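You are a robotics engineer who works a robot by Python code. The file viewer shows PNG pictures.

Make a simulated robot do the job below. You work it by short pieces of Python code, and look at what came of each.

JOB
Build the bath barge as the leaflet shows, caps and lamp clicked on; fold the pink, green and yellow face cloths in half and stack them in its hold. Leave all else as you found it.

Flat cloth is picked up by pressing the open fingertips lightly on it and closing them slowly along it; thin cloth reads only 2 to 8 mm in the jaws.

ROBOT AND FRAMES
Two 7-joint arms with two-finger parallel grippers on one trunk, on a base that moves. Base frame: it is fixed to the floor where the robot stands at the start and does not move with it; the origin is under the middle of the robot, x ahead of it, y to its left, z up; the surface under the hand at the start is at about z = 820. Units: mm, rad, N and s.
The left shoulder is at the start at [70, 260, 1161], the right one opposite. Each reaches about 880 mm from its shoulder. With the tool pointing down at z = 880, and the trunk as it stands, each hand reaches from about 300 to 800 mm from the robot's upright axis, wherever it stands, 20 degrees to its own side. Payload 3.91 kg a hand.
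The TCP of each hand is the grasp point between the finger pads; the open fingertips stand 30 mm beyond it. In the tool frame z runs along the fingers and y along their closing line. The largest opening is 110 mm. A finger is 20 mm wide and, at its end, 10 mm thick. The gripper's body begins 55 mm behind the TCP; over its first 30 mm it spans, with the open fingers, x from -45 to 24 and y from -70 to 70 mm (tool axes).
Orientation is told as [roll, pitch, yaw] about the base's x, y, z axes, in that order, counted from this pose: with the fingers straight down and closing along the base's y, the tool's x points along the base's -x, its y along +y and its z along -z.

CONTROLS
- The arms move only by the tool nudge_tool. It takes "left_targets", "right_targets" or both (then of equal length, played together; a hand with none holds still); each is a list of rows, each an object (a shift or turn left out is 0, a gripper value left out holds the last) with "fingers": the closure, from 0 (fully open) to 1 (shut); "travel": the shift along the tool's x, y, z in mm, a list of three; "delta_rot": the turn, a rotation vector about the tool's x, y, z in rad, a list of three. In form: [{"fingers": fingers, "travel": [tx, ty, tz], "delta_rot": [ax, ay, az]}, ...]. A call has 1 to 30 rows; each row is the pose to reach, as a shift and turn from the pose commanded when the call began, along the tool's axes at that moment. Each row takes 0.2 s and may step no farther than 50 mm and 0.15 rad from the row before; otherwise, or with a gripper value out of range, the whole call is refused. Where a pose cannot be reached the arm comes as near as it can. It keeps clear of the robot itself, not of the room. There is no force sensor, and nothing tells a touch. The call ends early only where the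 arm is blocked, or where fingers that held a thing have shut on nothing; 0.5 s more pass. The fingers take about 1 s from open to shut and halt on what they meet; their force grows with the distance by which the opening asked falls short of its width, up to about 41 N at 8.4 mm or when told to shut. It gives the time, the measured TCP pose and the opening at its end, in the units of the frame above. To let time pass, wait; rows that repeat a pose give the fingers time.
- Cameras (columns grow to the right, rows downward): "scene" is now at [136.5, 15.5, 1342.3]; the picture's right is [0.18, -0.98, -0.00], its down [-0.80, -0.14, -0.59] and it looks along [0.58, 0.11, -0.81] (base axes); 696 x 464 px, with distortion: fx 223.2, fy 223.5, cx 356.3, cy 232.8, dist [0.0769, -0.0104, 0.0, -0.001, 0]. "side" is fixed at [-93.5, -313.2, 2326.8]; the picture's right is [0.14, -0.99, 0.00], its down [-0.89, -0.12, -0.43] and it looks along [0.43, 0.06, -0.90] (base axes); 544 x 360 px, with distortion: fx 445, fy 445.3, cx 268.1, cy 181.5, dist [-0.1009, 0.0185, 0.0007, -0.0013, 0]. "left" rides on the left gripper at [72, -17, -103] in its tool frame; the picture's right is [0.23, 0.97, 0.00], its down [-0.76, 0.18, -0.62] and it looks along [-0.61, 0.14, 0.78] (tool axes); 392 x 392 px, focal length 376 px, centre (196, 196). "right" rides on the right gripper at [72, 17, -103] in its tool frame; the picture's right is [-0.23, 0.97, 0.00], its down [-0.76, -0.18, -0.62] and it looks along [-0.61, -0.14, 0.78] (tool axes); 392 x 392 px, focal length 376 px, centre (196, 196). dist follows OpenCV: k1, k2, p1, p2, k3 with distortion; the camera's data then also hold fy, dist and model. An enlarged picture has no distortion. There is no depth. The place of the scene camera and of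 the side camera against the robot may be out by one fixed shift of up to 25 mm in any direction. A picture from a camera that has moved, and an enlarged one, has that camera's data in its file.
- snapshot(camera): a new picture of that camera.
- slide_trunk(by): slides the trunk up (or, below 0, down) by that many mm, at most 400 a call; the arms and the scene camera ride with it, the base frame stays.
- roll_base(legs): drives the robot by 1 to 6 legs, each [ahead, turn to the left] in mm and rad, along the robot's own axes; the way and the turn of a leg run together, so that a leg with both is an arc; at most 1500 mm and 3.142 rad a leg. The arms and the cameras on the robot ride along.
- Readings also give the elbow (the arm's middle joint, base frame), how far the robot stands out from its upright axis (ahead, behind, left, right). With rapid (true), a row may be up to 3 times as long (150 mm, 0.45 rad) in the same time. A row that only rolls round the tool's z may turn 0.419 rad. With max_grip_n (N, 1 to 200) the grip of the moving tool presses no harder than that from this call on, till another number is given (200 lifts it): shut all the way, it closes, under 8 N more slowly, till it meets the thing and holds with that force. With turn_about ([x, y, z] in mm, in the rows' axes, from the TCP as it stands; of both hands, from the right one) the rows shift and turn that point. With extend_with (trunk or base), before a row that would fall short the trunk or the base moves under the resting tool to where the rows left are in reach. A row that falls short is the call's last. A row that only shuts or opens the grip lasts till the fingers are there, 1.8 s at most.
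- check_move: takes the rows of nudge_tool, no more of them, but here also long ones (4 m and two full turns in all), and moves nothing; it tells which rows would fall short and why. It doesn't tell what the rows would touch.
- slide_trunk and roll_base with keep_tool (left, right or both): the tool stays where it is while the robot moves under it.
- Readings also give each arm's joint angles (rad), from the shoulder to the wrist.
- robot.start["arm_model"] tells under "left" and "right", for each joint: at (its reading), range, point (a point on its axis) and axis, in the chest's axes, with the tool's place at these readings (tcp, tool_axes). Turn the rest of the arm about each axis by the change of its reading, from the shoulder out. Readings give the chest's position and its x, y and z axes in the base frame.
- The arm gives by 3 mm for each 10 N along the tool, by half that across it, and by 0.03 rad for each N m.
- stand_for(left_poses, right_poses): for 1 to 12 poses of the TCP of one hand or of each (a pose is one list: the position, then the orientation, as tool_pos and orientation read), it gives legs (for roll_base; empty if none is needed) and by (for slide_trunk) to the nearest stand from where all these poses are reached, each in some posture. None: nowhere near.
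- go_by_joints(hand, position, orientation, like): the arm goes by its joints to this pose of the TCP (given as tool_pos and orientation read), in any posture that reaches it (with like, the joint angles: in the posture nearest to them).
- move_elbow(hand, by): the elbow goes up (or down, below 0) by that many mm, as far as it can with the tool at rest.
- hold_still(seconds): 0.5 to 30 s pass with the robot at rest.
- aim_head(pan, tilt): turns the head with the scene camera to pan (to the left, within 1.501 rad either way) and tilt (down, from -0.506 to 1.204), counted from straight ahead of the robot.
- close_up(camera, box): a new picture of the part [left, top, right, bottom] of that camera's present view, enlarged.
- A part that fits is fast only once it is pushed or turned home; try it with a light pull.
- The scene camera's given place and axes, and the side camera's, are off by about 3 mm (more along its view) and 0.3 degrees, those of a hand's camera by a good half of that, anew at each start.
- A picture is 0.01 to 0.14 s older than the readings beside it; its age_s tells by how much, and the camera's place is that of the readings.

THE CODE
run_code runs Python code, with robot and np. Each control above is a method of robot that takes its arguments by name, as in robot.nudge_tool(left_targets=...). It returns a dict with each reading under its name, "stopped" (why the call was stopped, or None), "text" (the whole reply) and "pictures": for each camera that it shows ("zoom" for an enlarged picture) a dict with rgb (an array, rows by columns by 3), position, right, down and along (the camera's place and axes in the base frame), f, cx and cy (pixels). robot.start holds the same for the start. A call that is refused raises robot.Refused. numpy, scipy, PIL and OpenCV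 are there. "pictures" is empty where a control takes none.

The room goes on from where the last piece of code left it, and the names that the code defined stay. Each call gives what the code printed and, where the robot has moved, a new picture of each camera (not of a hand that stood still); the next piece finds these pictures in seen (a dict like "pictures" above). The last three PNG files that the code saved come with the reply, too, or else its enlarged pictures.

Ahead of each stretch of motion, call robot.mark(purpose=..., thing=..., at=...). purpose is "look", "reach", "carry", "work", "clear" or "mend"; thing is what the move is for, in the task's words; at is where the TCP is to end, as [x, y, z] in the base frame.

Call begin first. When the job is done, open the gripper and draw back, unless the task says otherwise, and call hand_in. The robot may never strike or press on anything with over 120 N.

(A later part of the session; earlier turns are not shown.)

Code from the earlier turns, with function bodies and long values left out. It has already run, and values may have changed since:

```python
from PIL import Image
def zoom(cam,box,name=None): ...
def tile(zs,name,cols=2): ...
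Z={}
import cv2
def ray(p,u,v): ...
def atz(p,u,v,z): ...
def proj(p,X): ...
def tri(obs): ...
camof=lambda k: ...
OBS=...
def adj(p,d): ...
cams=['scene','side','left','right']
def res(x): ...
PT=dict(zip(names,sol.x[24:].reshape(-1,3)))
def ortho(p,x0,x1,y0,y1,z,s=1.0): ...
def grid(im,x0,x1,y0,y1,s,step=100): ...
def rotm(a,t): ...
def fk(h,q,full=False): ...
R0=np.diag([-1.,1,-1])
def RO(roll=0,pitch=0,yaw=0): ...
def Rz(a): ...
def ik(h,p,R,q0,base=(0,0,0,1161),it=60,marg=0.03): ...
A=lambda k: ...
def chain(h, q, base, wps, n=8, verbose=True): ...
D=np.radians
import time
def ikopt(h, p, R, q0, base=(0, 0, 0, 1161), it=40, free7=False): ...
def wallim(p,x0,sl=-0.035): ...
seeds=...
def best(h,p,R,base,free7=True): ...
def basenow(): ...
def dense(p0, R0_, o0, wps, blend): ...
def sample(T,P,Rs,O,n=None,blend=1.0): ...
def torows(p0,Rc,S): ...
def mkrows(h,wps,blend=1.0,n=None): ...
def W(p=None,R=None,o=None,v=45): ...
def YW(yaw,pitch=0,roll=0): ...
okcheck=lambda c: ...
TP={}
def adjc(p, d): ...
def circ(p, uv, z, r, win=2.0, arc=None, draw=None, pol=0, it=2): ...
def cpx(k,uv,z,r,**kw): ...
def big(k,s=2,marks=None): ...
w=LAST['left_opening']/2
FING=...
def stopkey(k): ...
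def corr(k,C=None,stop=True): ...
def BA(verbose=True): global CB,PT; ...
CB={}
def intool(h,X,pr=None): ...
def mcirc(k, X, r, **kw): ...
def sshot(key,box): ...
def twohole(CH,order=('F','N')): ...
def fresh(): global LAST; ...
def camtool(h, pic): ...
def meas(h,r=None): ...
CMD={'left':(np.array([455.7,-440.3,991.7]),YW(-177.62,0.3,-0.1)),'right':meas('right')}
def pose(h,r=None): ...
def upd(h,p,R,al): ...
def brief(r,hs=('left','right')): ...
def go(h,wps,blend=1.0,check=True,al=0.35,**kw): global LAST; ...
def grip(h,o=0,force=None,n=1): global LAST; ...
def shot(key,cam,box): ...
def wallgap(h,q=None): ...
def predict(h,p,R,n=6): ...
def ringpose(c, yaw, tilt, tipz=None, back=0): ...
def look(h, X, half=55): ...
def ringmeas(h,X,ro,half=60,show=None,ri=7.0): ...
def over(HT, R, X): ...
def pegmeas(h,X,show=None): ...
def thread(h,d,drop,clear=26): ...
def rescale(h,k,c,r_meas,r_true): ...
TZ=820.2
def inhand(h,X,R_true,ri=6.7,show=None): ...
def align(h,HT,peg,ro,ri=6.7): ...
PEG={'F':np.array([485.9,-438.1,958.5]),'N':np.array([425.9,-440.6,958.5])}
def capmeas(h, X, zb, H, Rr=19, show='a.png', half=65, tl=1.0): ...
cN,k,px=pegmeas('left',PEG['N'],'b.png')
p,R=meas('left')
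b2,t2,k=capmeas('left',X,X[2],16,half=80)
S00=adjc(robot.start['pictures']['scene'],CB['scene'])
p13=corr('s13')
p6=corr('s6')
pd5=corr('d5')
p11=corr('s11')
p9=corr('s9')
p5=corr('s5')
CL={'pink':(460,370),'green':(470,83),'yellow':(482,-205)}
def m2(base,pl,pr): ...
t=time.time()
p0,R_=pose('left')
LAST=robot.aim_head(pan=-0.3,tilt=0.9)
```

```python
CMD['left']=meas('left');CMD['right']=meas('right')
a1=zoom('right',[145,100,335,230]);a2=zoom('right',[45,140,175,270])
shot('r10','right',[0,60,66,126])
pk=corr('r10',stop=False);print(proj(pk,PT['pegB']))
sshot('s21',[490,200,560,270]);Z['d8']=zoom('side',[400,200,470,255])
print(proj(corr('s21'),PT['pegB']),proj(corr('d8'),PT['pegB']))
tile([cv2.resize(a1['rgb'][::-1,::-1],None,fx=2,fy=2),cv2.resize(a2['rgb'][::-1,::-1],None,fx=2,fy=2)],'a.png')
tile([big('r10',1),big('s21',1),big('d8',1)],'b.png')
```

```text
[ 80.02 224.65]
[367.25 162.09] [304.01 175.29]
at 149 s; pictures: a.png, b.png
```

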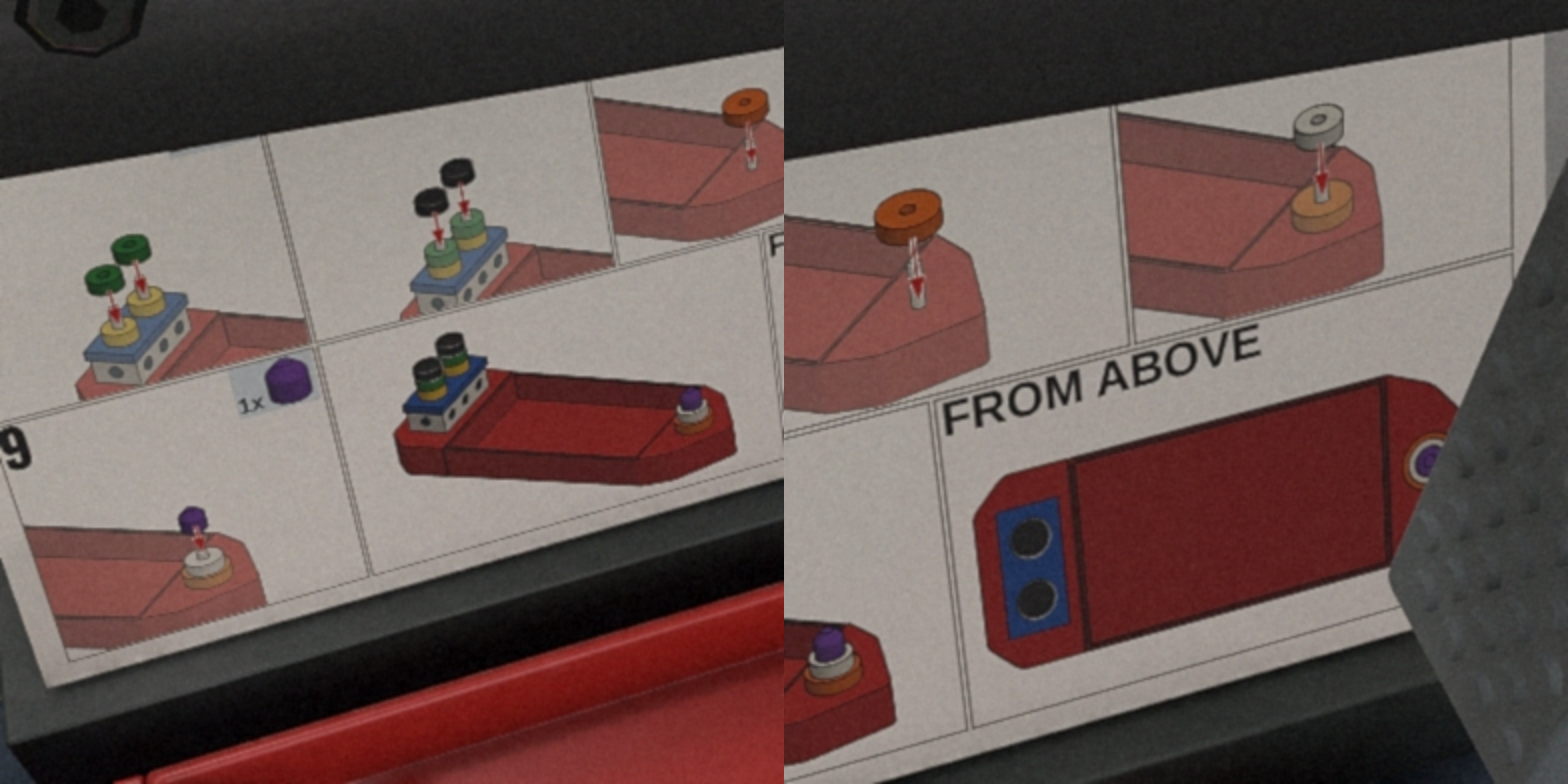

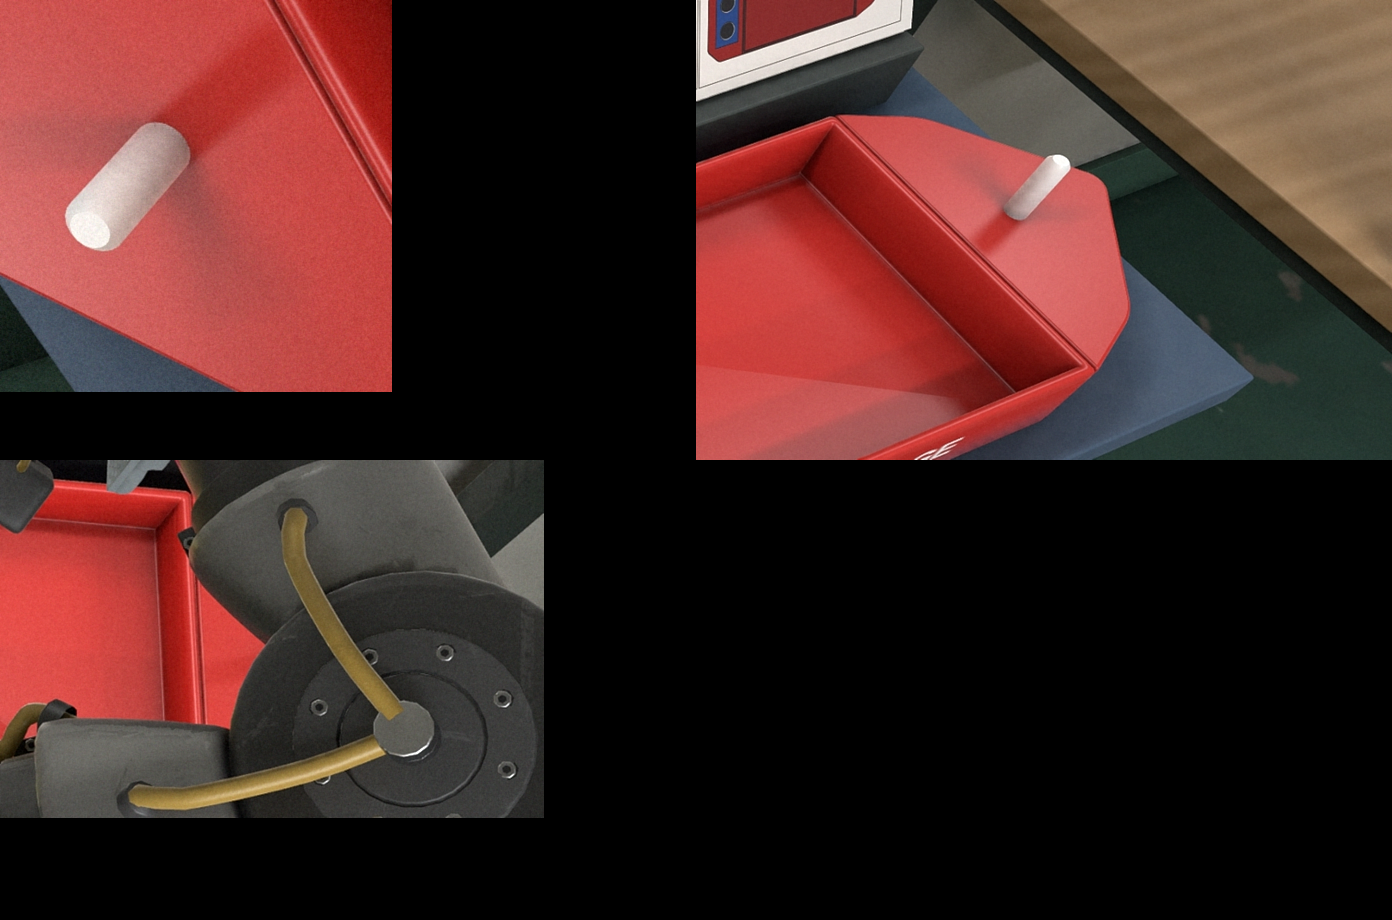

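```python
OBS['pegB']+=[('r10',89.5,229.5),('s21',364.5,161)]
pg,Rg=ringpose(PT['or'],25,0);ph,_=ringpose(PT['or'],25,0,back=45)
robot.mark(purpose='reach',thing='orange ring',at=list(pg))
go('right',[W(ph+[-20,-35,45],YW(22),74),W(ph,Rg,v=28)],blend=2)
print(wallgap('right'))
c,k,px,ro=ringmeas('right',PT['or'],27,half=75,show='b.png',ri=6.7);OBS['or'].append((k,px[0],px[1]))
shot('rfa','right',[20,115,120,215]);shot('rfb','right',[260,70,360,170])
p,R=TP['rfa'];w=LAST['right_opening']/2+0.9
tile([big('rfa',2,proj(Z['rfa'],[p+R@[x,-w,30] for x in(-9.8,9.8)])),big('rfb',2,proj(Z['rfb'],[p+R@[x,w,30] for x in(-9.8,9.8)]))],'a.png')
```

```text
NOT RUN right hand would fall short: row 9, 10, 11, 12, 13, 14, 15, 16 (row 9: joint 1, 2 at its end (1 is at the shoulder); short by 41.0 mm and 0.035 rad; another posture of the arm reaches the last pose; with extend_with the robot looks for a place from which the rows are in reach)
Traceback (most recent call last):
  File "code70", line 4, in <module>
    go('right',[W(ph+[-20,-35,45],YW(22),74),W(ph,Rg,v=28)],blend=2)
    ~~^^^^^^^^^^^^^^^^^^^^^^^^^^^^^^^^^^^^^^^^^^^^^^^^^^^^^^^^^^^^^^
  File "code33", line 22, in go
    if not okcheck(c): print('NOT RUN',c['text']);raise RuntimeError('check')
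                                                  ^^^^^^^^^^^^^^^^^^^^^^^^^^^
RuntimeError: check
at 149 s; pictures: scene, side
```

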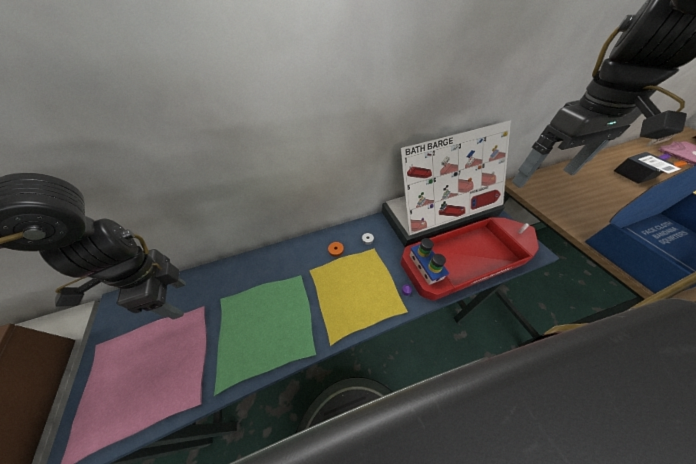

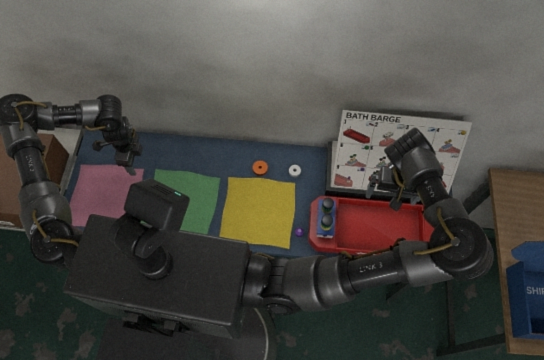

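```python
for mid in ([430,-560,1040],[470,-520,1040],[400,-600,1030],[520,-500,1080]):
    print(mid,end=' ');go('right',[W(mid,YW(8),90),W([600,-290,1010],YW(20),74),W(ph,Rg,v=35)],blend=2,check='only')
for s in seeds:
    q,e,m,pts=ikopt('right',ph,Rg,s,basenow());print(q,round(e,1),round(m,2),pts[3])
```

```text
[430, -560, 1040] 19 right hand would fall short: row 11, 12, 13, 14, 15, 16, 17, 18, 19 (row 11: joint 1, 2 at its end (1 is at the shoulder); short by 34.0 mm and 0.017 rad; another posture of the arm reaches the last pose; with extend_with the robot looks for a place from which the rows are in reach)
[470, -520, 1040] 18 right hand would fall short: row 10, 11, 12, 13, 14, 15, 16, 17, 18 (row 10: joint 1, 2 at its end (1 is at the shoulder); short by 31.0 mm and 0.017 rad; another posture of the arm reaches the last pose; with extend_with the robot looks for a place from which the rows are in reach)
[400, -600, 1030] 20 right hand would fall short: row 12, 13, 14, 15, 16, 17, 18, 19, 20 (row 12: joint 1, 2 at its end (1 is at the shoulder); short by 33.0 mm and 0.017 rad; another posture of the arm reaches the last pose; with extend_with the robot looks for a place from which the rows are in reach)
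[520, -500, 1080] 17 right hand would fall short: row 9, 10, 11, 12, 13, 14, 15, 16, 17 (row 9: joint 1, 2 at its end (1 is at the shoulder); short by 20.0 mm and 0.017 rad; another posture of the arm reaches the last pose; with extend_with the robot looks for a place from which the rows are in reach)
[ 1.41  0.02 -2.06  0.94 -1.08  0.15  2.09] 0.0 0.39 [ 482.88 -318.48 1268.61]
[ 0.75 -0.17  0.04  0.88 -1.18 -1.73  0.79] 0.0 0.23 [ 389.66 -271.6  1091.34]
[ 1.34  0.04 -1.85  0.87 -1.2   0.01  1.96] 0.0 0.27 [ 478.37 -322.96 1248.82]
at 149 s; pictures: scene, side
```

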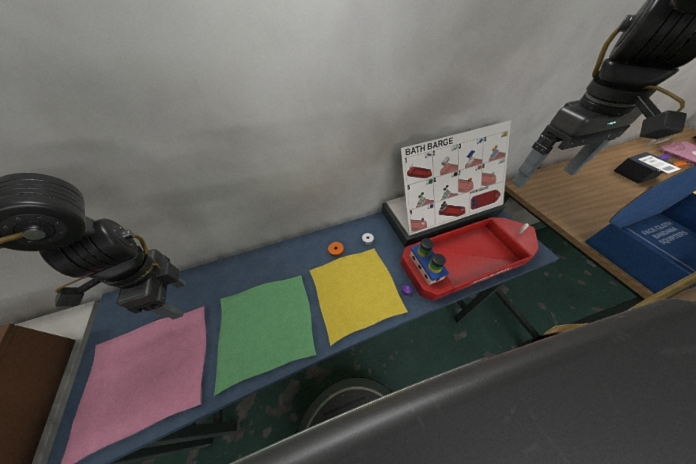

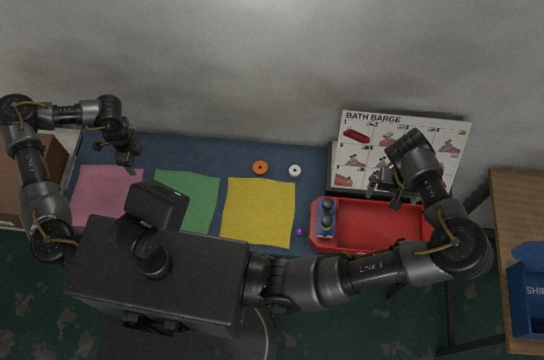

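```python
q0=np.array(LAST['right_joint angles']);b=basenow()
for tgt in ([520,-250,1080],[560,-200,1040],[500,-150,1080]):
    q1,e,m,pts=ikopt('right',tgt,YW(25),np.array([1.7,0.4,-2.0,1.7,-1.2,0.1,2.2]),b);print(tgt,q1,round(e,1),round(m,2))
    for t in np.linspace(0,1,9)[1:-1]:
        P,Q,pts,_=fk('right',q0+(q1-q0)*t,True);B=Rz(b[2]);o=np.array([b[0],b[1],b[3]])
        print('   ',(B@P+o).round(),'dir',(B@Q[:,2]),'elbow',(B@pts[3]+o).round(),'j5',(B@pts[4]+o).round())
```

```text
[520, -250, 1080] [ 1.91  0.38 -2.1   1.98 -1.08  0.14  2.65] 0.0 0.38
    [ 381. -605. 1197.] dir [ 0.07  0.18 -0.98] elbow [ 121. -678. 1479.] j5 [ 347. -621. 1456.]
    [ 381. -579. 1132.] dir [ 0.11  0.36 -0.92] elbow [ 111. -700. 1395.] j5 [ 338. -647. 1382.]
    [ 406. -512. 1079.] dir [ 0.1   0.52 -0.85] elbow [ 144. -701. 1317.] j5 [ 366. -628. 1312.]
    [ 439. -422. 1052.] dir [ 0.02  0.62 -0.78] elbow [ 212. -681. 1268.] j5 [ 418. -569. 1270.]
    [ 464. -332. 1047.] dir [-0.08  0.62 -0.78] elbow [ 296. -644. 1259.] j5 [ 469. -486. 1263.]
    [ 477. -264. 1052.] dir [-0.16  0.51 -0.85] elbow [ 376. -590. 1293.] j5 [ 503. -394. 1283.]
    [ 490. -235. 1060.] dir [-0.14  0.29 -0.95] elbow [ 432. -525. 1362.] j5 [ 514. -311. 1314.]
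[560, -200, 1040] [ 1.79  0.23 -2.09  1.73 -1.08  0.14  2.58] 0.0 0.39
    [ 385. -610. 1191.] dir [ 0.07  0.19 -0.98] elbow [ 123. -680. 1472.] j5 [ 351. -629. 1450.]
    [ 388. -585. 1117.] dir [ 0.11  0.39 -0.91] elbow [ 116. -701. 1380.] j5 [ 346. -660. 1365.]
    [ 417. -515. 1055.] dir [ 0.09  0.56 -0.83] elbow [ 154. -698. 1297.] j5 [ 380. -639. 1284.]
    [ 455. -417. 1020.] dir [ 0.01  0.65 -0.76] elbow [ 226. -670. 1243.] j5 [ 439. -573. 1233.]
    [ 483. -317. 1010.] dir [-0.11  0.65 -0.75] elbow [ 315. -622. 1230.] j5 [ 498. -477. 1221.]
    [ 501. -238. 1012.] dir [-0.2   0.53 -0.83] elbow [ 398. -557. 1261.] j5 [ 538. -371. 1239.]
    [ 520. -198. 1018.] dir [-0.17  0.3  -0.94] elbow [ 456. -480. 1326.] j5 [ 552. -273. 1272.]
[500, -150, 1080] [ 1.86  0.15 -1.98  1.93 -1.13  0.14  2.85] 0.0 0.34
    [ 384. -601. 1192.] dir [ 0.07  0.2  -0.98] elbow [ 122. -681. 1469.] j5 [ 348. -624. 1450.]
    [ 390. -566. 1123.] dir [ 0.12  0.41 -0.9 ] elbow [ 118. -702. 1375.] j5 [ 345. -647. 1369.]
    [ 420. -485. 1072.] dir [ 0.09  0.58 -0.81] elbow [ 161. -696. 1291.] j5 [ 381. -618. 1297.]
    [ 455. -379. 1052.] dir [-0.    0.68 -0.73] elbow [ 240. -665. 1240.] j5 [ 440. -544. 1258.]
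    [ 474. -273. 1056.] dir [-0.13  0.67 -0.73] elbow [ 333. -612. 1235.] j5 [ 492. -442. 1260.]
    [ 476. -191. 1065.] dir [-0.22  0.54 -0.81] elbow [ 415. -540. 1276.] j5 [ 517. -330. 1288.]
    [ 477. -148. 1070.] dir [-0.18  0.3  -0.94] elbow [ 466. -456. 1351.] j5 [ 512. -229. 1322.]
at 149 s; pictures: none, as the robot has not moved
```

```python
LAST=robot.go_by_joints(hand='right',position=[525,-250,1085],orientation=[0,0,float(D(25))],like=[1.91,0.38,-2.1,1.98,-1.08,0.14,2.65]);brief(LAST)
CMD['right']=meas('right')
go('right',[W(ph+[-15,-8,35],Rg,74),W(ph,Rg,v=28)],blend=1.5)
print(wallgap('right'))
c,k,px,ro=ringmeas('right',PT['or'],27,half=75,show='b.png',ri=6.7);OBS['or'].append((k,px[0],px[1]))
shot('rfa','right',[20,115,120,215]);shot('rfb','right',[260,70,360,170])
p,R=TP['rfa'];w=LAST['right_opening']/2+0.9
tile([big('rfa',2,proj(Z['rfa'],[p+R@[x,-w,30] for x in(-9.8,9.8)])),big('rfb',2,proj(Z['rfb'],[p+R@[x,w,30] for x in(-9.8,9.8)]))],'a.png')
```

```text
left [527.4, 221.3, 1014.9] [  0.11   0.4  -86.97] open 69.3 q [1.681, 0.74, -1.991, 1.976, -1.225, -0.063, 1.3]
right [525.9, -249.8, 1085.3] [ 0.    0.   24.98] open 110.0 q [1.892, 0.391, -2.049, 1.957, -1.136, 0.147, 2.623]
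  t 153.4 stopped None []
right [647.8, -185.7, 897.0] [-0.17  0.11 24.98] open 73.9 q [1.466, -0.003, -2.222, 0.991, -0.958, 0.244, 2.204]
  t 155.4 stopped None []
{'j5': 74, 'j6': 62, 'body': 72, 'cam': 169, 'elbow': 227}
r55 hole [ 647.65 -186.48  835.4 ] r 6.68 res 0.02 | rim [ 647.63 -186.48  835.4 ] r 27.99 res 0.04 | in tool [ 0.01 -1.17 62.61]
at 155 s; pictures: scene, right, side, b.png, a.png
```

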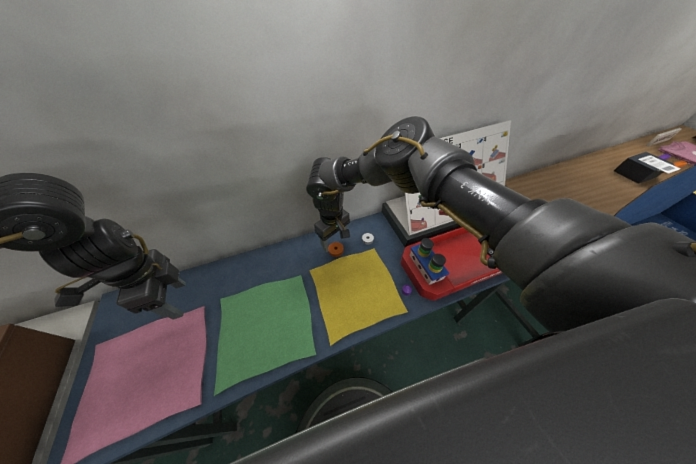

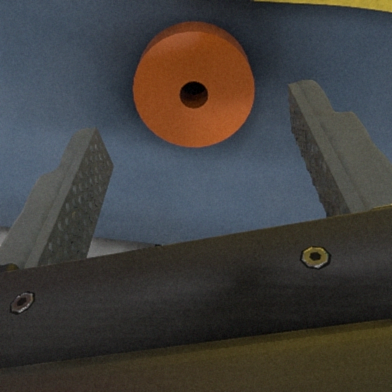

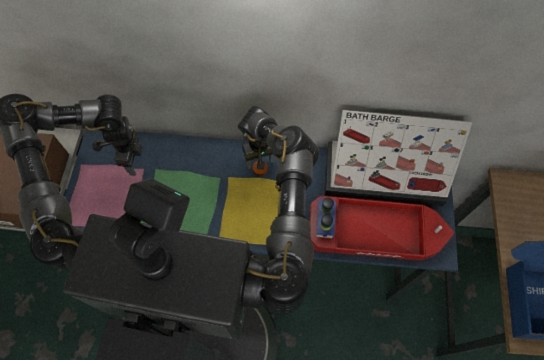

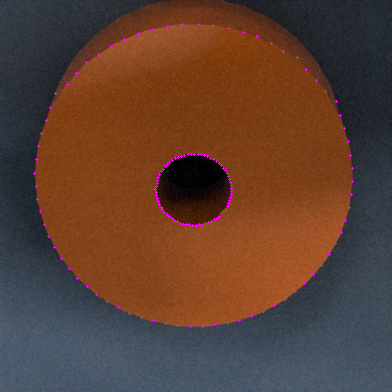

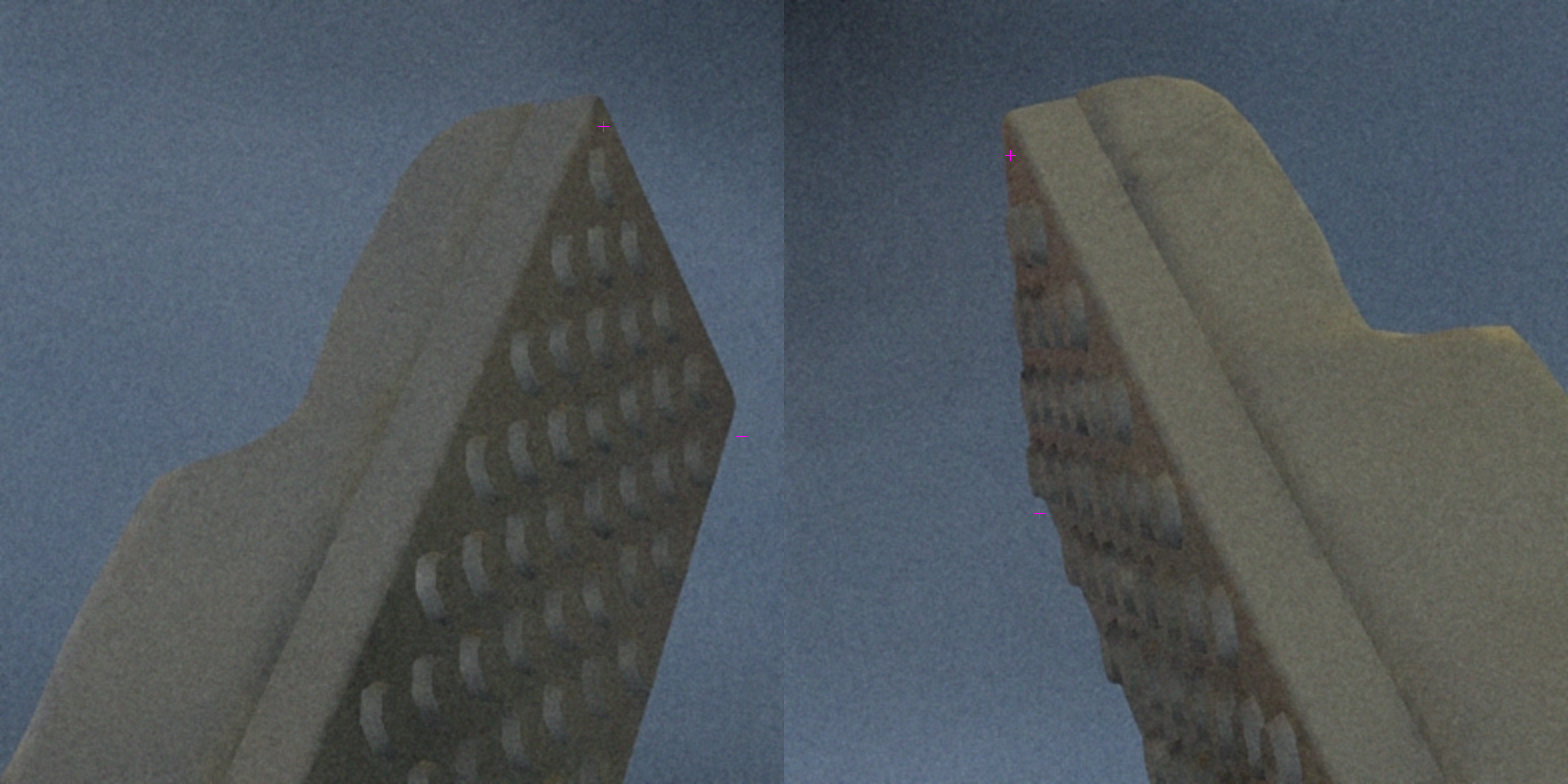

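```python
w=LAST['right_opening']/2
FING['right']=[('rfa',299.5,48.5,1,-1,w),('rfa',367.5,201.5,-1,-1,w),('rfb',110.5,56.5,1,1,w),('rfb',123.5,242.5,-1,1,w)]
CBold={k:v.copy() for k,v in CB.items()}
t=time.time();BA(False);BA(False);BA(False);print(time.time()-t)
for c_ in cams: print(c_,CB[c_][:3],np.degrees(CB[c_][3:]),'| old',CBold[c_][:3],np.degrees(CBold[c_][3:]))
print(CB['shift'],CB['fing'])
for n in('or','wh','lamp','pegB','pegF','pegN','g2'):print(n,PT[n])
c,k,px,ro=ringmeas('right',PT['or'],28,half=75,ri=6.7)
```

```text
4.490188837051392
scene [ 3.67  4.36 -1.12] [-0.21  0.41  0.2 ] | old [ 3.71  4.71 -1.56] [-0.15  0.41  0.21]
side [2.85 8.69 8.02] [-0.29  0.05 -0.16] | old [ 2.67 10.44  6.4 ] [-0.22  0.06 -0.17]
left [ 1.05 -0.99  3.12] [-0.11  0.1   0.01] | old [ 1.08 -0.92  2.22] [-0.14  0.09  0.  ]
right [0.43 1.04 1.18] [-0.17 -0.13  0.27] | old [-0.73  0.86  1.33] [-0.24 -0.01  0.32]
[ 0.1  -3.21 -5.51] [-0.26  0.61]
or [ 648.05 -185.61  835.27]
wh [ 653.55 -315.56  835.57]
lamp [ 416.49 -358.19  848.45]
pegB [ 468.86 -828.24  914.69]
pegF [ 485.24 -437.99  957.46]
pegN [ 425.08 -440.39  957.57]
g2 [ 590.94 -397.12  835.01]
r56 hole [ 647.42 -185.76  835.27] r 6.69 res 0.02 | rim [ 647.41 -185.74  835.27] r 28.03 res 0.04 | in tool [-0.08 -0.42 62.74]
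at 155 s; pictures: 332_zoom.png
```

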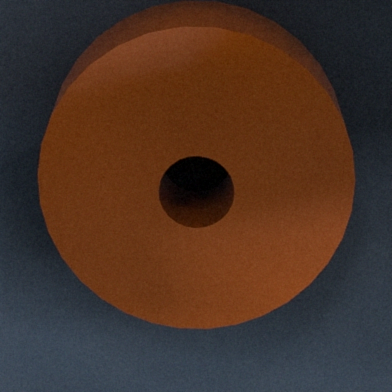

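```python
PEG['B']=np.array([468.9,-828.2,914.7])
pg,Rg=ringpose(c,25,0)
go('right',[W(pg-Rg[:,2]*15,Rg,v=18),W(pg,v=9)])
grip('right',0,20)
assert 50<LAST['right_opening']<58
def inhand(h,X,R_true,ri=6.7,show=None,half=75):
    c,k,px,ro=ringmeas(h,X,R_true,half=half,ri=ri,show=show);cw=rescale(h,k,c,ro,R_true);HT=intool(h,cw,TP[k]);print('  rescaled',cw,HT);return HT,cw
HT,_=inhand('right',c,28.0,half=100)
Rp=YW(90,0)
ph=over(HT,Rp,PEG['B']+[0,30,16+20])
robot.mark(purpose='carry',thing='orange ring',at=list(over(HT,Rp,[*PEG['B'][:2],886])))
p0,_=pose('right')
go('right',[W(p0+[-3,-3,40],v=22),W([555,-370,1030],YW(45),v=48),W([500,-520,1030],YW(60),v=48),W(ph+[2,40,15],YW(88),v=48),W(ph,Rp,v=25)],blend=1.5)
cB,k,px=pegmeas('right',PEG['B'],'a.png');OBS['pegB'].append((k,px[0],px[1]))
p,R=TP[k];rt,cw=inhand('right',p+R@HT,28.0,show='b.png',half=100);print(cB-cw)
```

```text
right [647.0, -185.5, 852.0] [-0.17  0.11 24.98] open 73.9 q [1.337, -0.04, -2.175, 0.803, -0.972, 0.211, 2.079]
  t 156.8 stopped None []
right [647.4, -185.5, 852.5] [ 0.23 -0.17 24.98] open 53.5 q [1.337, -0.033, -2.169, 0.812, -0.967, 0.208, 2.079]
  t 158.2 stopped None []
r57 hole [ 647.56 -184.88  835.27] r 6.73 res 0.02 | rim [ 647.53 -184.86  835.27] r 28.21 res 0.05 | in tool [-0.71 -0.33 18.12]
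  rescaled [ 647.02 -184.99  836.17] [-0.18 -0.2  17.22]
right [468.4, -799.1, 966.8] [-0.17  0.11 90.13] open 53.3 q [1.522, 1.105, -2.155, 0.822, -1.063, 0.393, -0.213]
  t 162.6 stopped None []
r58 peg [ 469.2 -828.2  914.7] r 3.87 res 0.31 | in tool [29.19 -0.54 53.18]
r59 hole [ 468.6  -798.79  950.59] r 6.67 res 0.02 | rim [ 468.64 -798.8   950.59] r 27.93 res 0.05 | in tool [-0.14 -0.18 17.22]
  rescaled [ 468.64 -798.62  950.29] [-0.31 -0.22 17.51]
[  0.56 -29.58 -35.59]
at 163 s; pictures: scene, right, side, a.png, b.png
```

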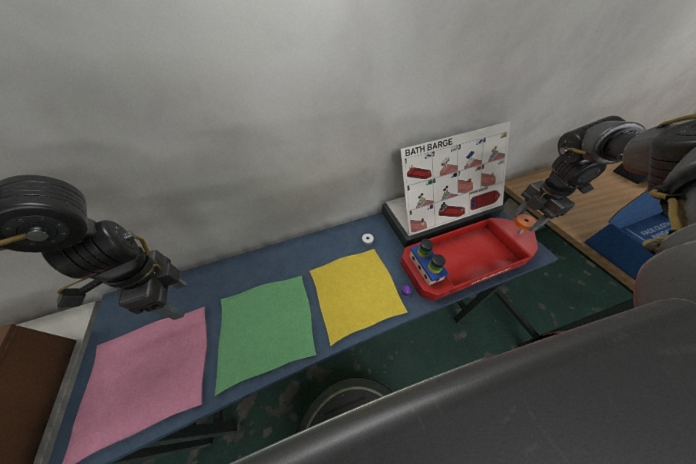

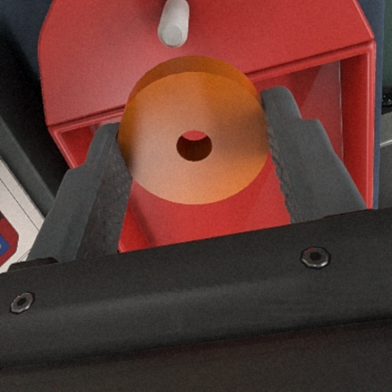

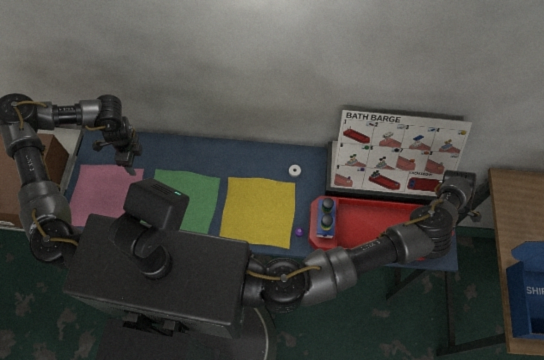

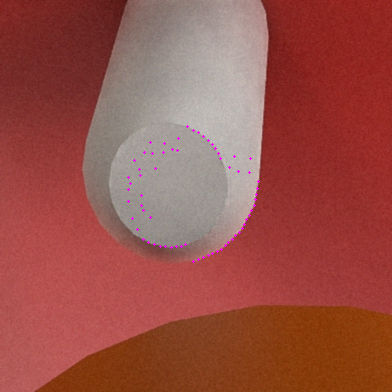

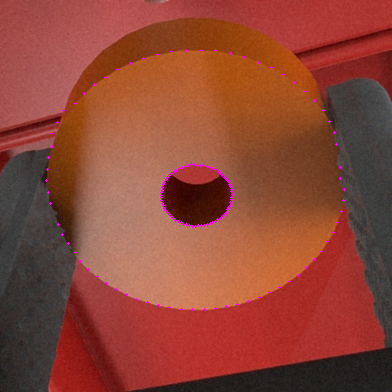

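```python
OBS['pegB'].pop();pk=corr('r58',stop=False)
for z in(912,914,916):
    c,rr,px,e=circ(pk,(168.5,185),z,4.0,win=0.5,it=3);print(z,c,rr,e)
OBS['pegB'].append(('r58',px[0],px[1]))
print(tri([(corr(k_,stop=False),u,v) for k_,u,v in OBS['pegB']]))
shot('r60','right',[140,0,210,70]);Image.fromarray(big('r60',2)).save('a.png')
```

```text
912 [ 470.87 -828.6   912.  ] 4.012046972233229 0.019007938620433595
914 [ 470.62 -829.11  914.  ] 3.9614215192253646 0.019702048550537477
916 [ 470.37 -829.62  916.  ] 3.911130890582037 0.018189291609516545
(array([ 469.84, -829.06,  913.03]), [0.51, 0.25, 1.29, 0.3, 0.65, 0.91])
at 163 s; pictures: a.png
```

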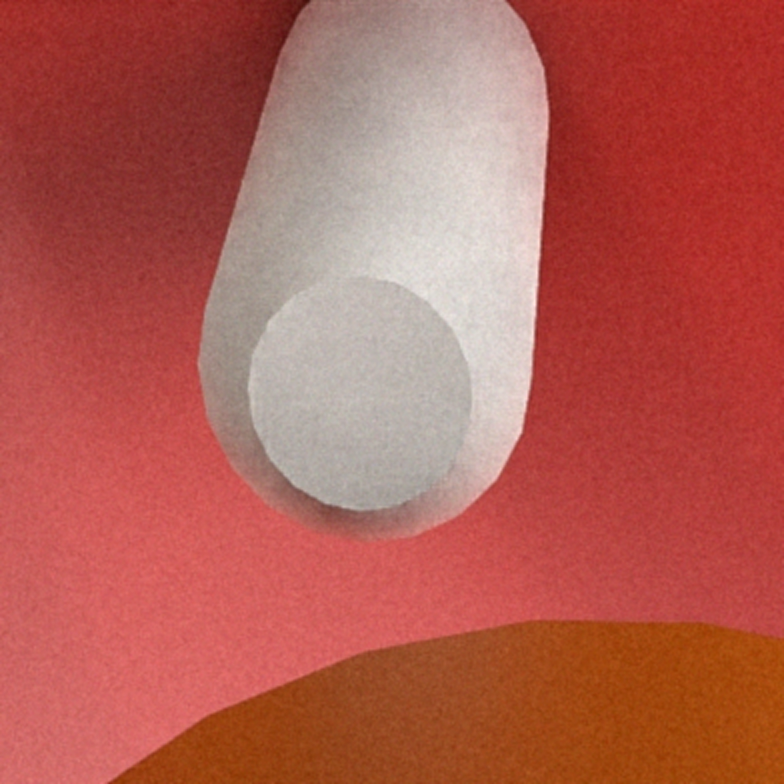

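```python
PEG['B']=np.array([470.8,-828.7,912.6])
def thread2(h,d,ztop,zpeg,zfinal,H=16):
    # from a hover beside the peg: over it, on to it, down to the seat
    p0=CMD[h][0]+[d[0],d[1],0];clear=ztop-H-zpeg;drop=ztop-zfinal
    go(h,[W(p0-[0,0,clear-11],v=14),W(p0-[0,0,clear-4],v=4),W(p0-[0,0,clear+7],v=4.5),W(p0-[0,0,max(drop-7,clear+7.5)],v=13),W(p0-[0,0,drop],v=5)],al=0)
    print('  measured minus commanded',meas(h)[0]-CMD[h][0])
print(meas('right')[0]-CMD['right'][0])
thread2('right',PEG['B']-cw,cw[2],PEG['B'][2],885.6)
```

```text
[-0.2  -0.47 -0.73]
right [471.3, -828.7, 901.7] [ 0.   -0.23 90.01] open 53.3 q [1.204, 0.869, -2.368, 0.3, -0.766, 0.853, -0.117]
  t 165.4 stopped None []
  measured minus commanded [ 0.54  0.02 -1.13]
at 165 s; pictures: scene, right, side
```

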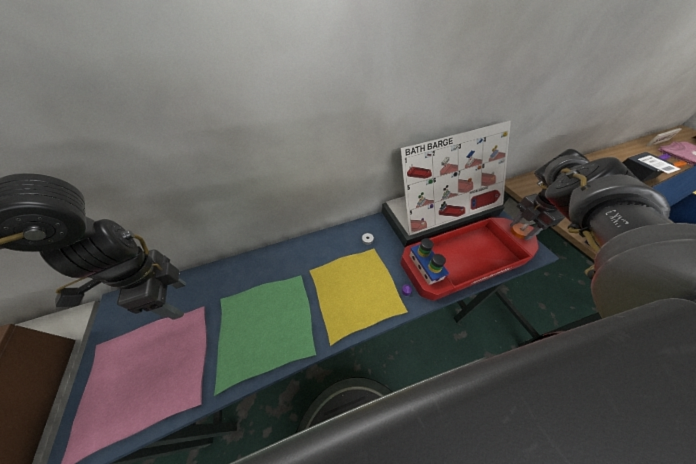

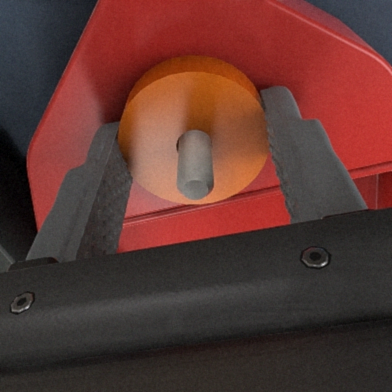

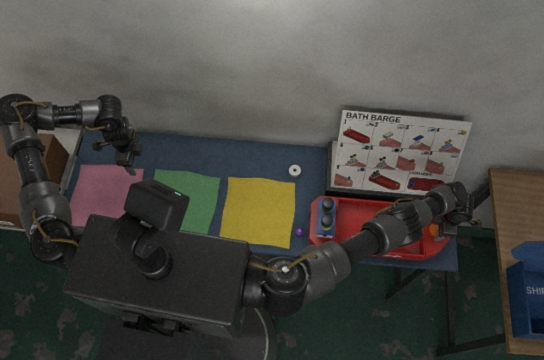

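```python
pg,Rg=ringpose(PT['wh'],150,0);ph,_=ringpose(PT['wh'],150,0,back=45)
p0,R_=pose('right')
robot.mark(purpose='clear',thing='orange ring',at=list(p0+[0,0,60]))
grip('right',70)
robot.mark(purpose='reach',thing='white ring',at=list(pg))
go('right',[W(p0+[0,0,62],v=25),W([490,-560,1020],YW(112),62,v=48),W([560,-400,1020],YW(130),v=48),W(ph+[-12,-5,35],YW(148),v=48),W(ph,Rg,v=28)],blend=1.5)
print(wallgap('right'))
c,k,px,ro=ringmeas('right',PT['wh'],22,half=70,show='b.png',ri=6.7);OBS['wh'].append((k,px[0],px[1]))
```

```text
right [471.5, -828.6, 901.4] [ 0.   -0.23 90.01] open 70.3 q [1.203, 0.867, -2.37, 0.298, -0.763, 0.857, -0.115]
  t 165.9 stopped None []
right [654.0, -315.1, 897.0] [ -0.17  -0.11 149.89] open 63.4 q [1.429, 0.281, -2.079, 1.04, -1.023, 0.147, -0.25]
  t 169.9 stopped None []
{'j5': 65, 'j6': 61, 'body': 67, 'cam': 42, 'elbow': 244}
r60 hole [ 653.49 -314.85  835.57] r 6.67 res 0.03 | rim [ 653.52 -314.85  835.57] r 21.99 res 0.04 | in tool [-0.39  1.08 62.26]
at 170 s; pictures: scene, right, side, b.png
```

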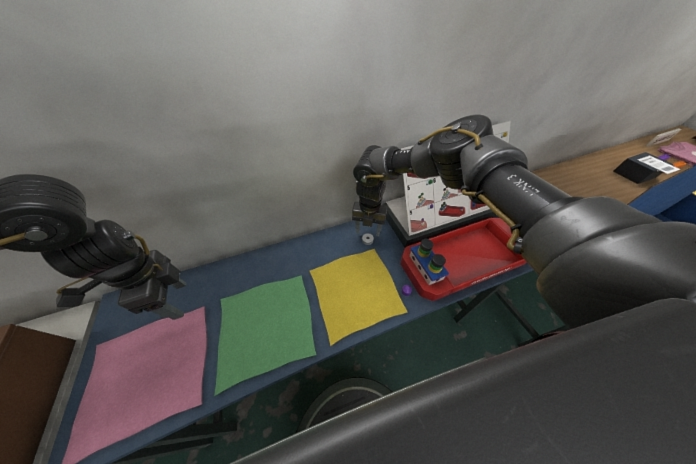

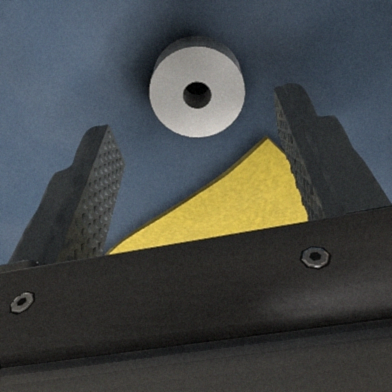

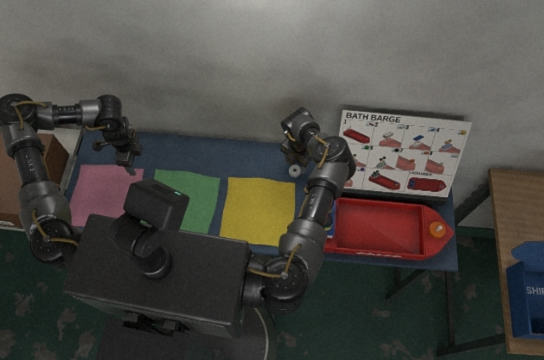

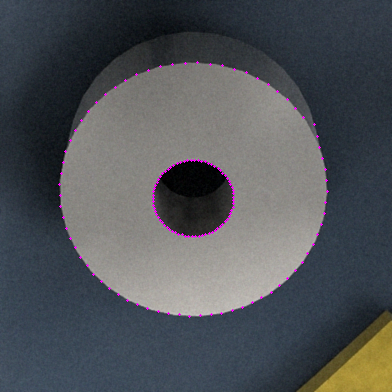

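```python
pg,Rg=ringpose(c,150,0)
go('right',[W(pg-Rg[:,2]*15,Rg,v=18),W(pg,v=9)])
grip('right',0,20)
assert 38<LAST['right_opening']<46
HT,_=inhand('right',c,22.0,half=85)
Rp=YW(150,0)
ph=over(HT,Rp,PEG['B']-Rp[:,0]*25+[0,0,16+20])
robot.mark(purpose='carry',thing='white ring',at=list(over(HT,Rp,[*PEG['B'][:2],901.6])))
p0,_=pose('right')
go('right',[W(p0+[-3,0,45],v=22),W([565,-375,1025],v=48),W([490,-520,1025],v=48),W(ph+[-2,40,15],v=48),W(ph,Rp,v=25)],blend=1.5)
def pegmeas(h,X,show=None):
    k=look(h,X,33);pk=corr(k,stop=False);dr=np.clip(Z[k]['rgb']*1.3,0,255).astype(np.uint8);best_=None
    for dx in(-1.5,0,1.5):
        for dy in(-1.5,0,1.5):
            try: o=circ(pk,proj(pk,X+[dx,dy,0]),X[2],4.0,win=0.8,it=2)
            except Exception: continue
            sc=o[3]+abs(o[1]-4)*0.3
            if best_ is None or sc<best_[0]: best_=(sc,o)
    c,rr,px,e=circ(pk,best_[1][2],X[2],4.0,win=0.5,it=1,draw=dr)
    print(k,'peg',c,'r %.2f'%rr,'res %.2f'%e,'| in tool',intool(h,c,TP[k]))
    if show: Image.fromarray(dr).save(show)
    return c,k,px
cB,k,px=pegmeas('right',PEG['B'],'a.png');OBS['pegB'].append((k,px[0],px[1]))
p,R=TP[k];rt,cw=inhand('right',p+R@HT,22.0,show='b.png',half=85);print(cB-cw)
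```

```text
right [653.6, -314.5, 852.2] [ -0.17  -0.11 149.89] open 63.4 q [1.34, 0.229, -2.107, 0.899, -0.96, 0.166, -0.3]
  t 171.3 stopped None []
right [654.0, -315.3, 852.8] [ -0.17  -0.11 149.89] open 40.1 q [1.34, 0.229, -2.108, 0.895, -0.962, 0.169, -0.302]
  t 172.8 stopped None []
r61 hole [ 654.2  -314.35  835.57] r 6.67 res 0.03 | rim [ 654.21 -314.34  835.57] r 21.99 res 0.05 | in tool [-0.11 -0.2  18.08]
  rescaled [ 654.17 -314.32  835.51] [-0.15 -0.21 18.14]
right [450.4, -817.4, 967.1] [ -0.17  -0.17 149.89] open 39.9 q [1.546, 1.124, -2.239, 0.796, -1.033, 0.457, -1.281]
  t 176.8 stopped None []
r62 peg [ 470.59 -828.45  912.6 ] r 3.99 res 0.03 | in tool [23.28  0.41 55.26]
r63 hole [ 450.62 -816.35  949.77] r 6.69 res 0.02 | rim [ 450.6  -816.3   949.77] r 22.01 res 0.04 | in tool [-0.13 -0.21 18.14]
  rescaled [ 450.63 -816.37  949.8 ] [-0.12 -0.21 18.11]
[ 19.96 -12.08 -37.2 ]
at 177 s; pictures: scene, right, side, a.png, b.png
```

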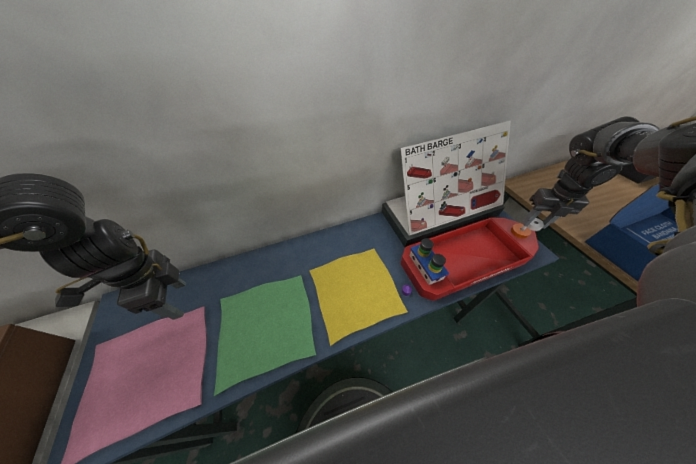

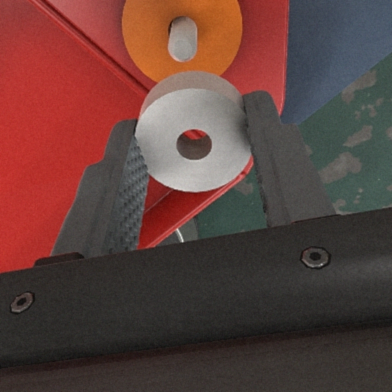

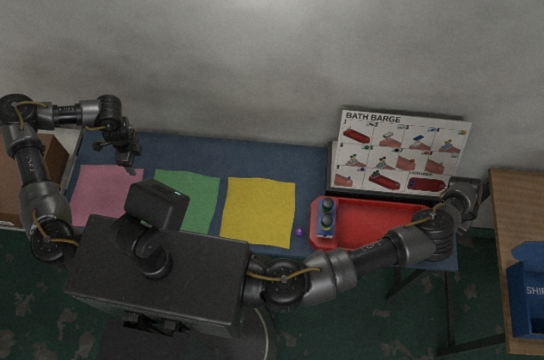

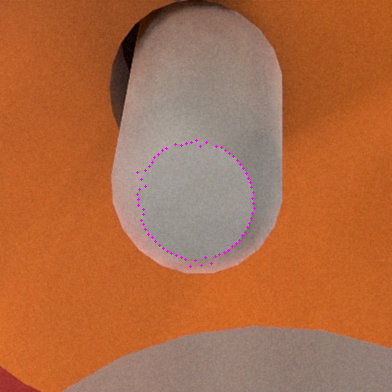

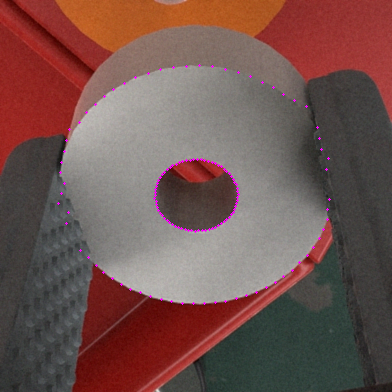

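```python
k=look('right',[470.7,-828.6,885.6],70);pk=corr(k,stop=False)
for z in(884,886): print(z,circ(pk,proj(pk,[470.7,-828.6,z]),z,28,win=1.5)[:2])
thread2('right',cB-cw,cw[2],912.6,901.3)
```

```text
884 (array([ 470.82, -827.33,  884.  ]), np.float64(28.184221088472736))
886 (array([ 471.15, -827.75,  886.  ]), np.float64(27.88247769819214))
right [470.4, -829.2, 918.7] [ -0.17  -0.11 149.89] open 39.9 q [1.265, 0.899, -2.323, 0.351, -0.862, 0.792, -1.248]
  t 179.1 stopped None []
  measured minus commanded [ 0.84 -0.33  0.33]
at 179 s; pictures: scene, right, side, 368_zoom.png
```

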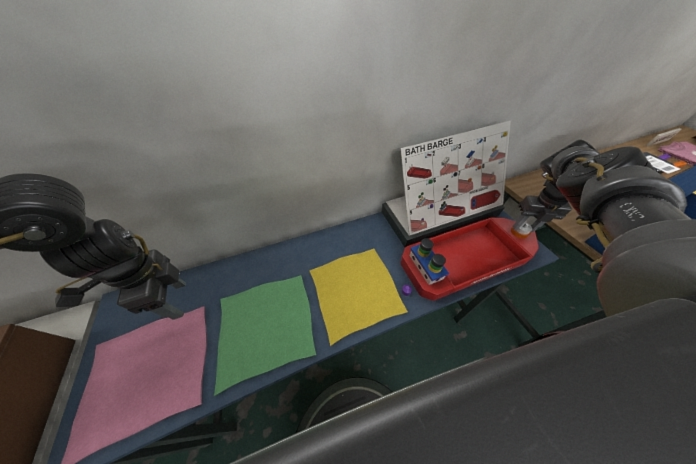

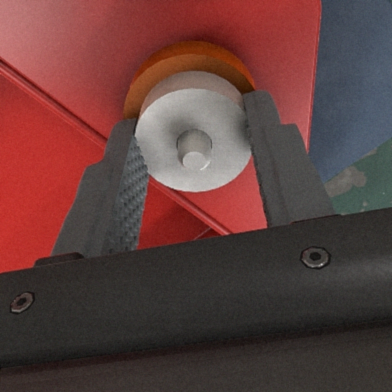

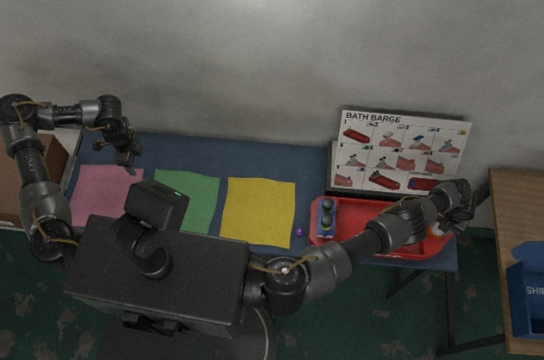

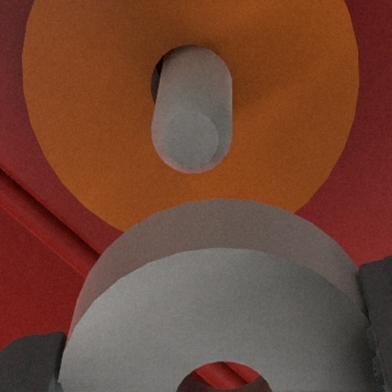

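```python
lam=PT['lamp'].copy();Rg=YW(272.4,0)
pg=np.array([lam[0],lam[1],TZ+1.8+30]);ph=pg+[0,4,60]
p0,R_=pose('right')
robot.mark(purpose='clear',thing='white ring',at=list(p0+[0,0,50]))
grip('right',56)
robot.mark(purpose='reach',thing='purple lamp',at=list(pg))
wps=[W(p0+[0,0,50],v=25),W([462,-680,1015],YW(185),52,v=48),W([450,-500,1020],YW(230),v=48),W([425,-350,1015],Rg,v=48),W(ph+[0,2,40],Rg,v=35),W(ph,Rg,v=22)]
go('right',wps,blend=1.2)
b,t,k=capmeas('right',lam,TZ,18,Rr=16,half=55,tl=0)
```

```text
right [469.7, -829.2, 918.1] [ -0.17  -0.11 149.89] open 56.1 q [1.264, 0.902, -2.316, 0.354, -0.866, 0.785, -1.251]
  t 180.0 stopped None []
right [415.5, -354.9, 910.8] [ -0.29  -0.11 -87.72] open 52.9 q [1.415, 0.721, -2.07, 2.105, -1.096, -0.394, -1.902]
  t 185.0 stopped None []
r65 bottom [ 415.46 -357.24  820.2 ] r 14.98 res 0.03 top [ 415.29 -358.    838.2 ] r 14.75 res 0.03
at 185 s; pictures: scene, right, side, a.png
```

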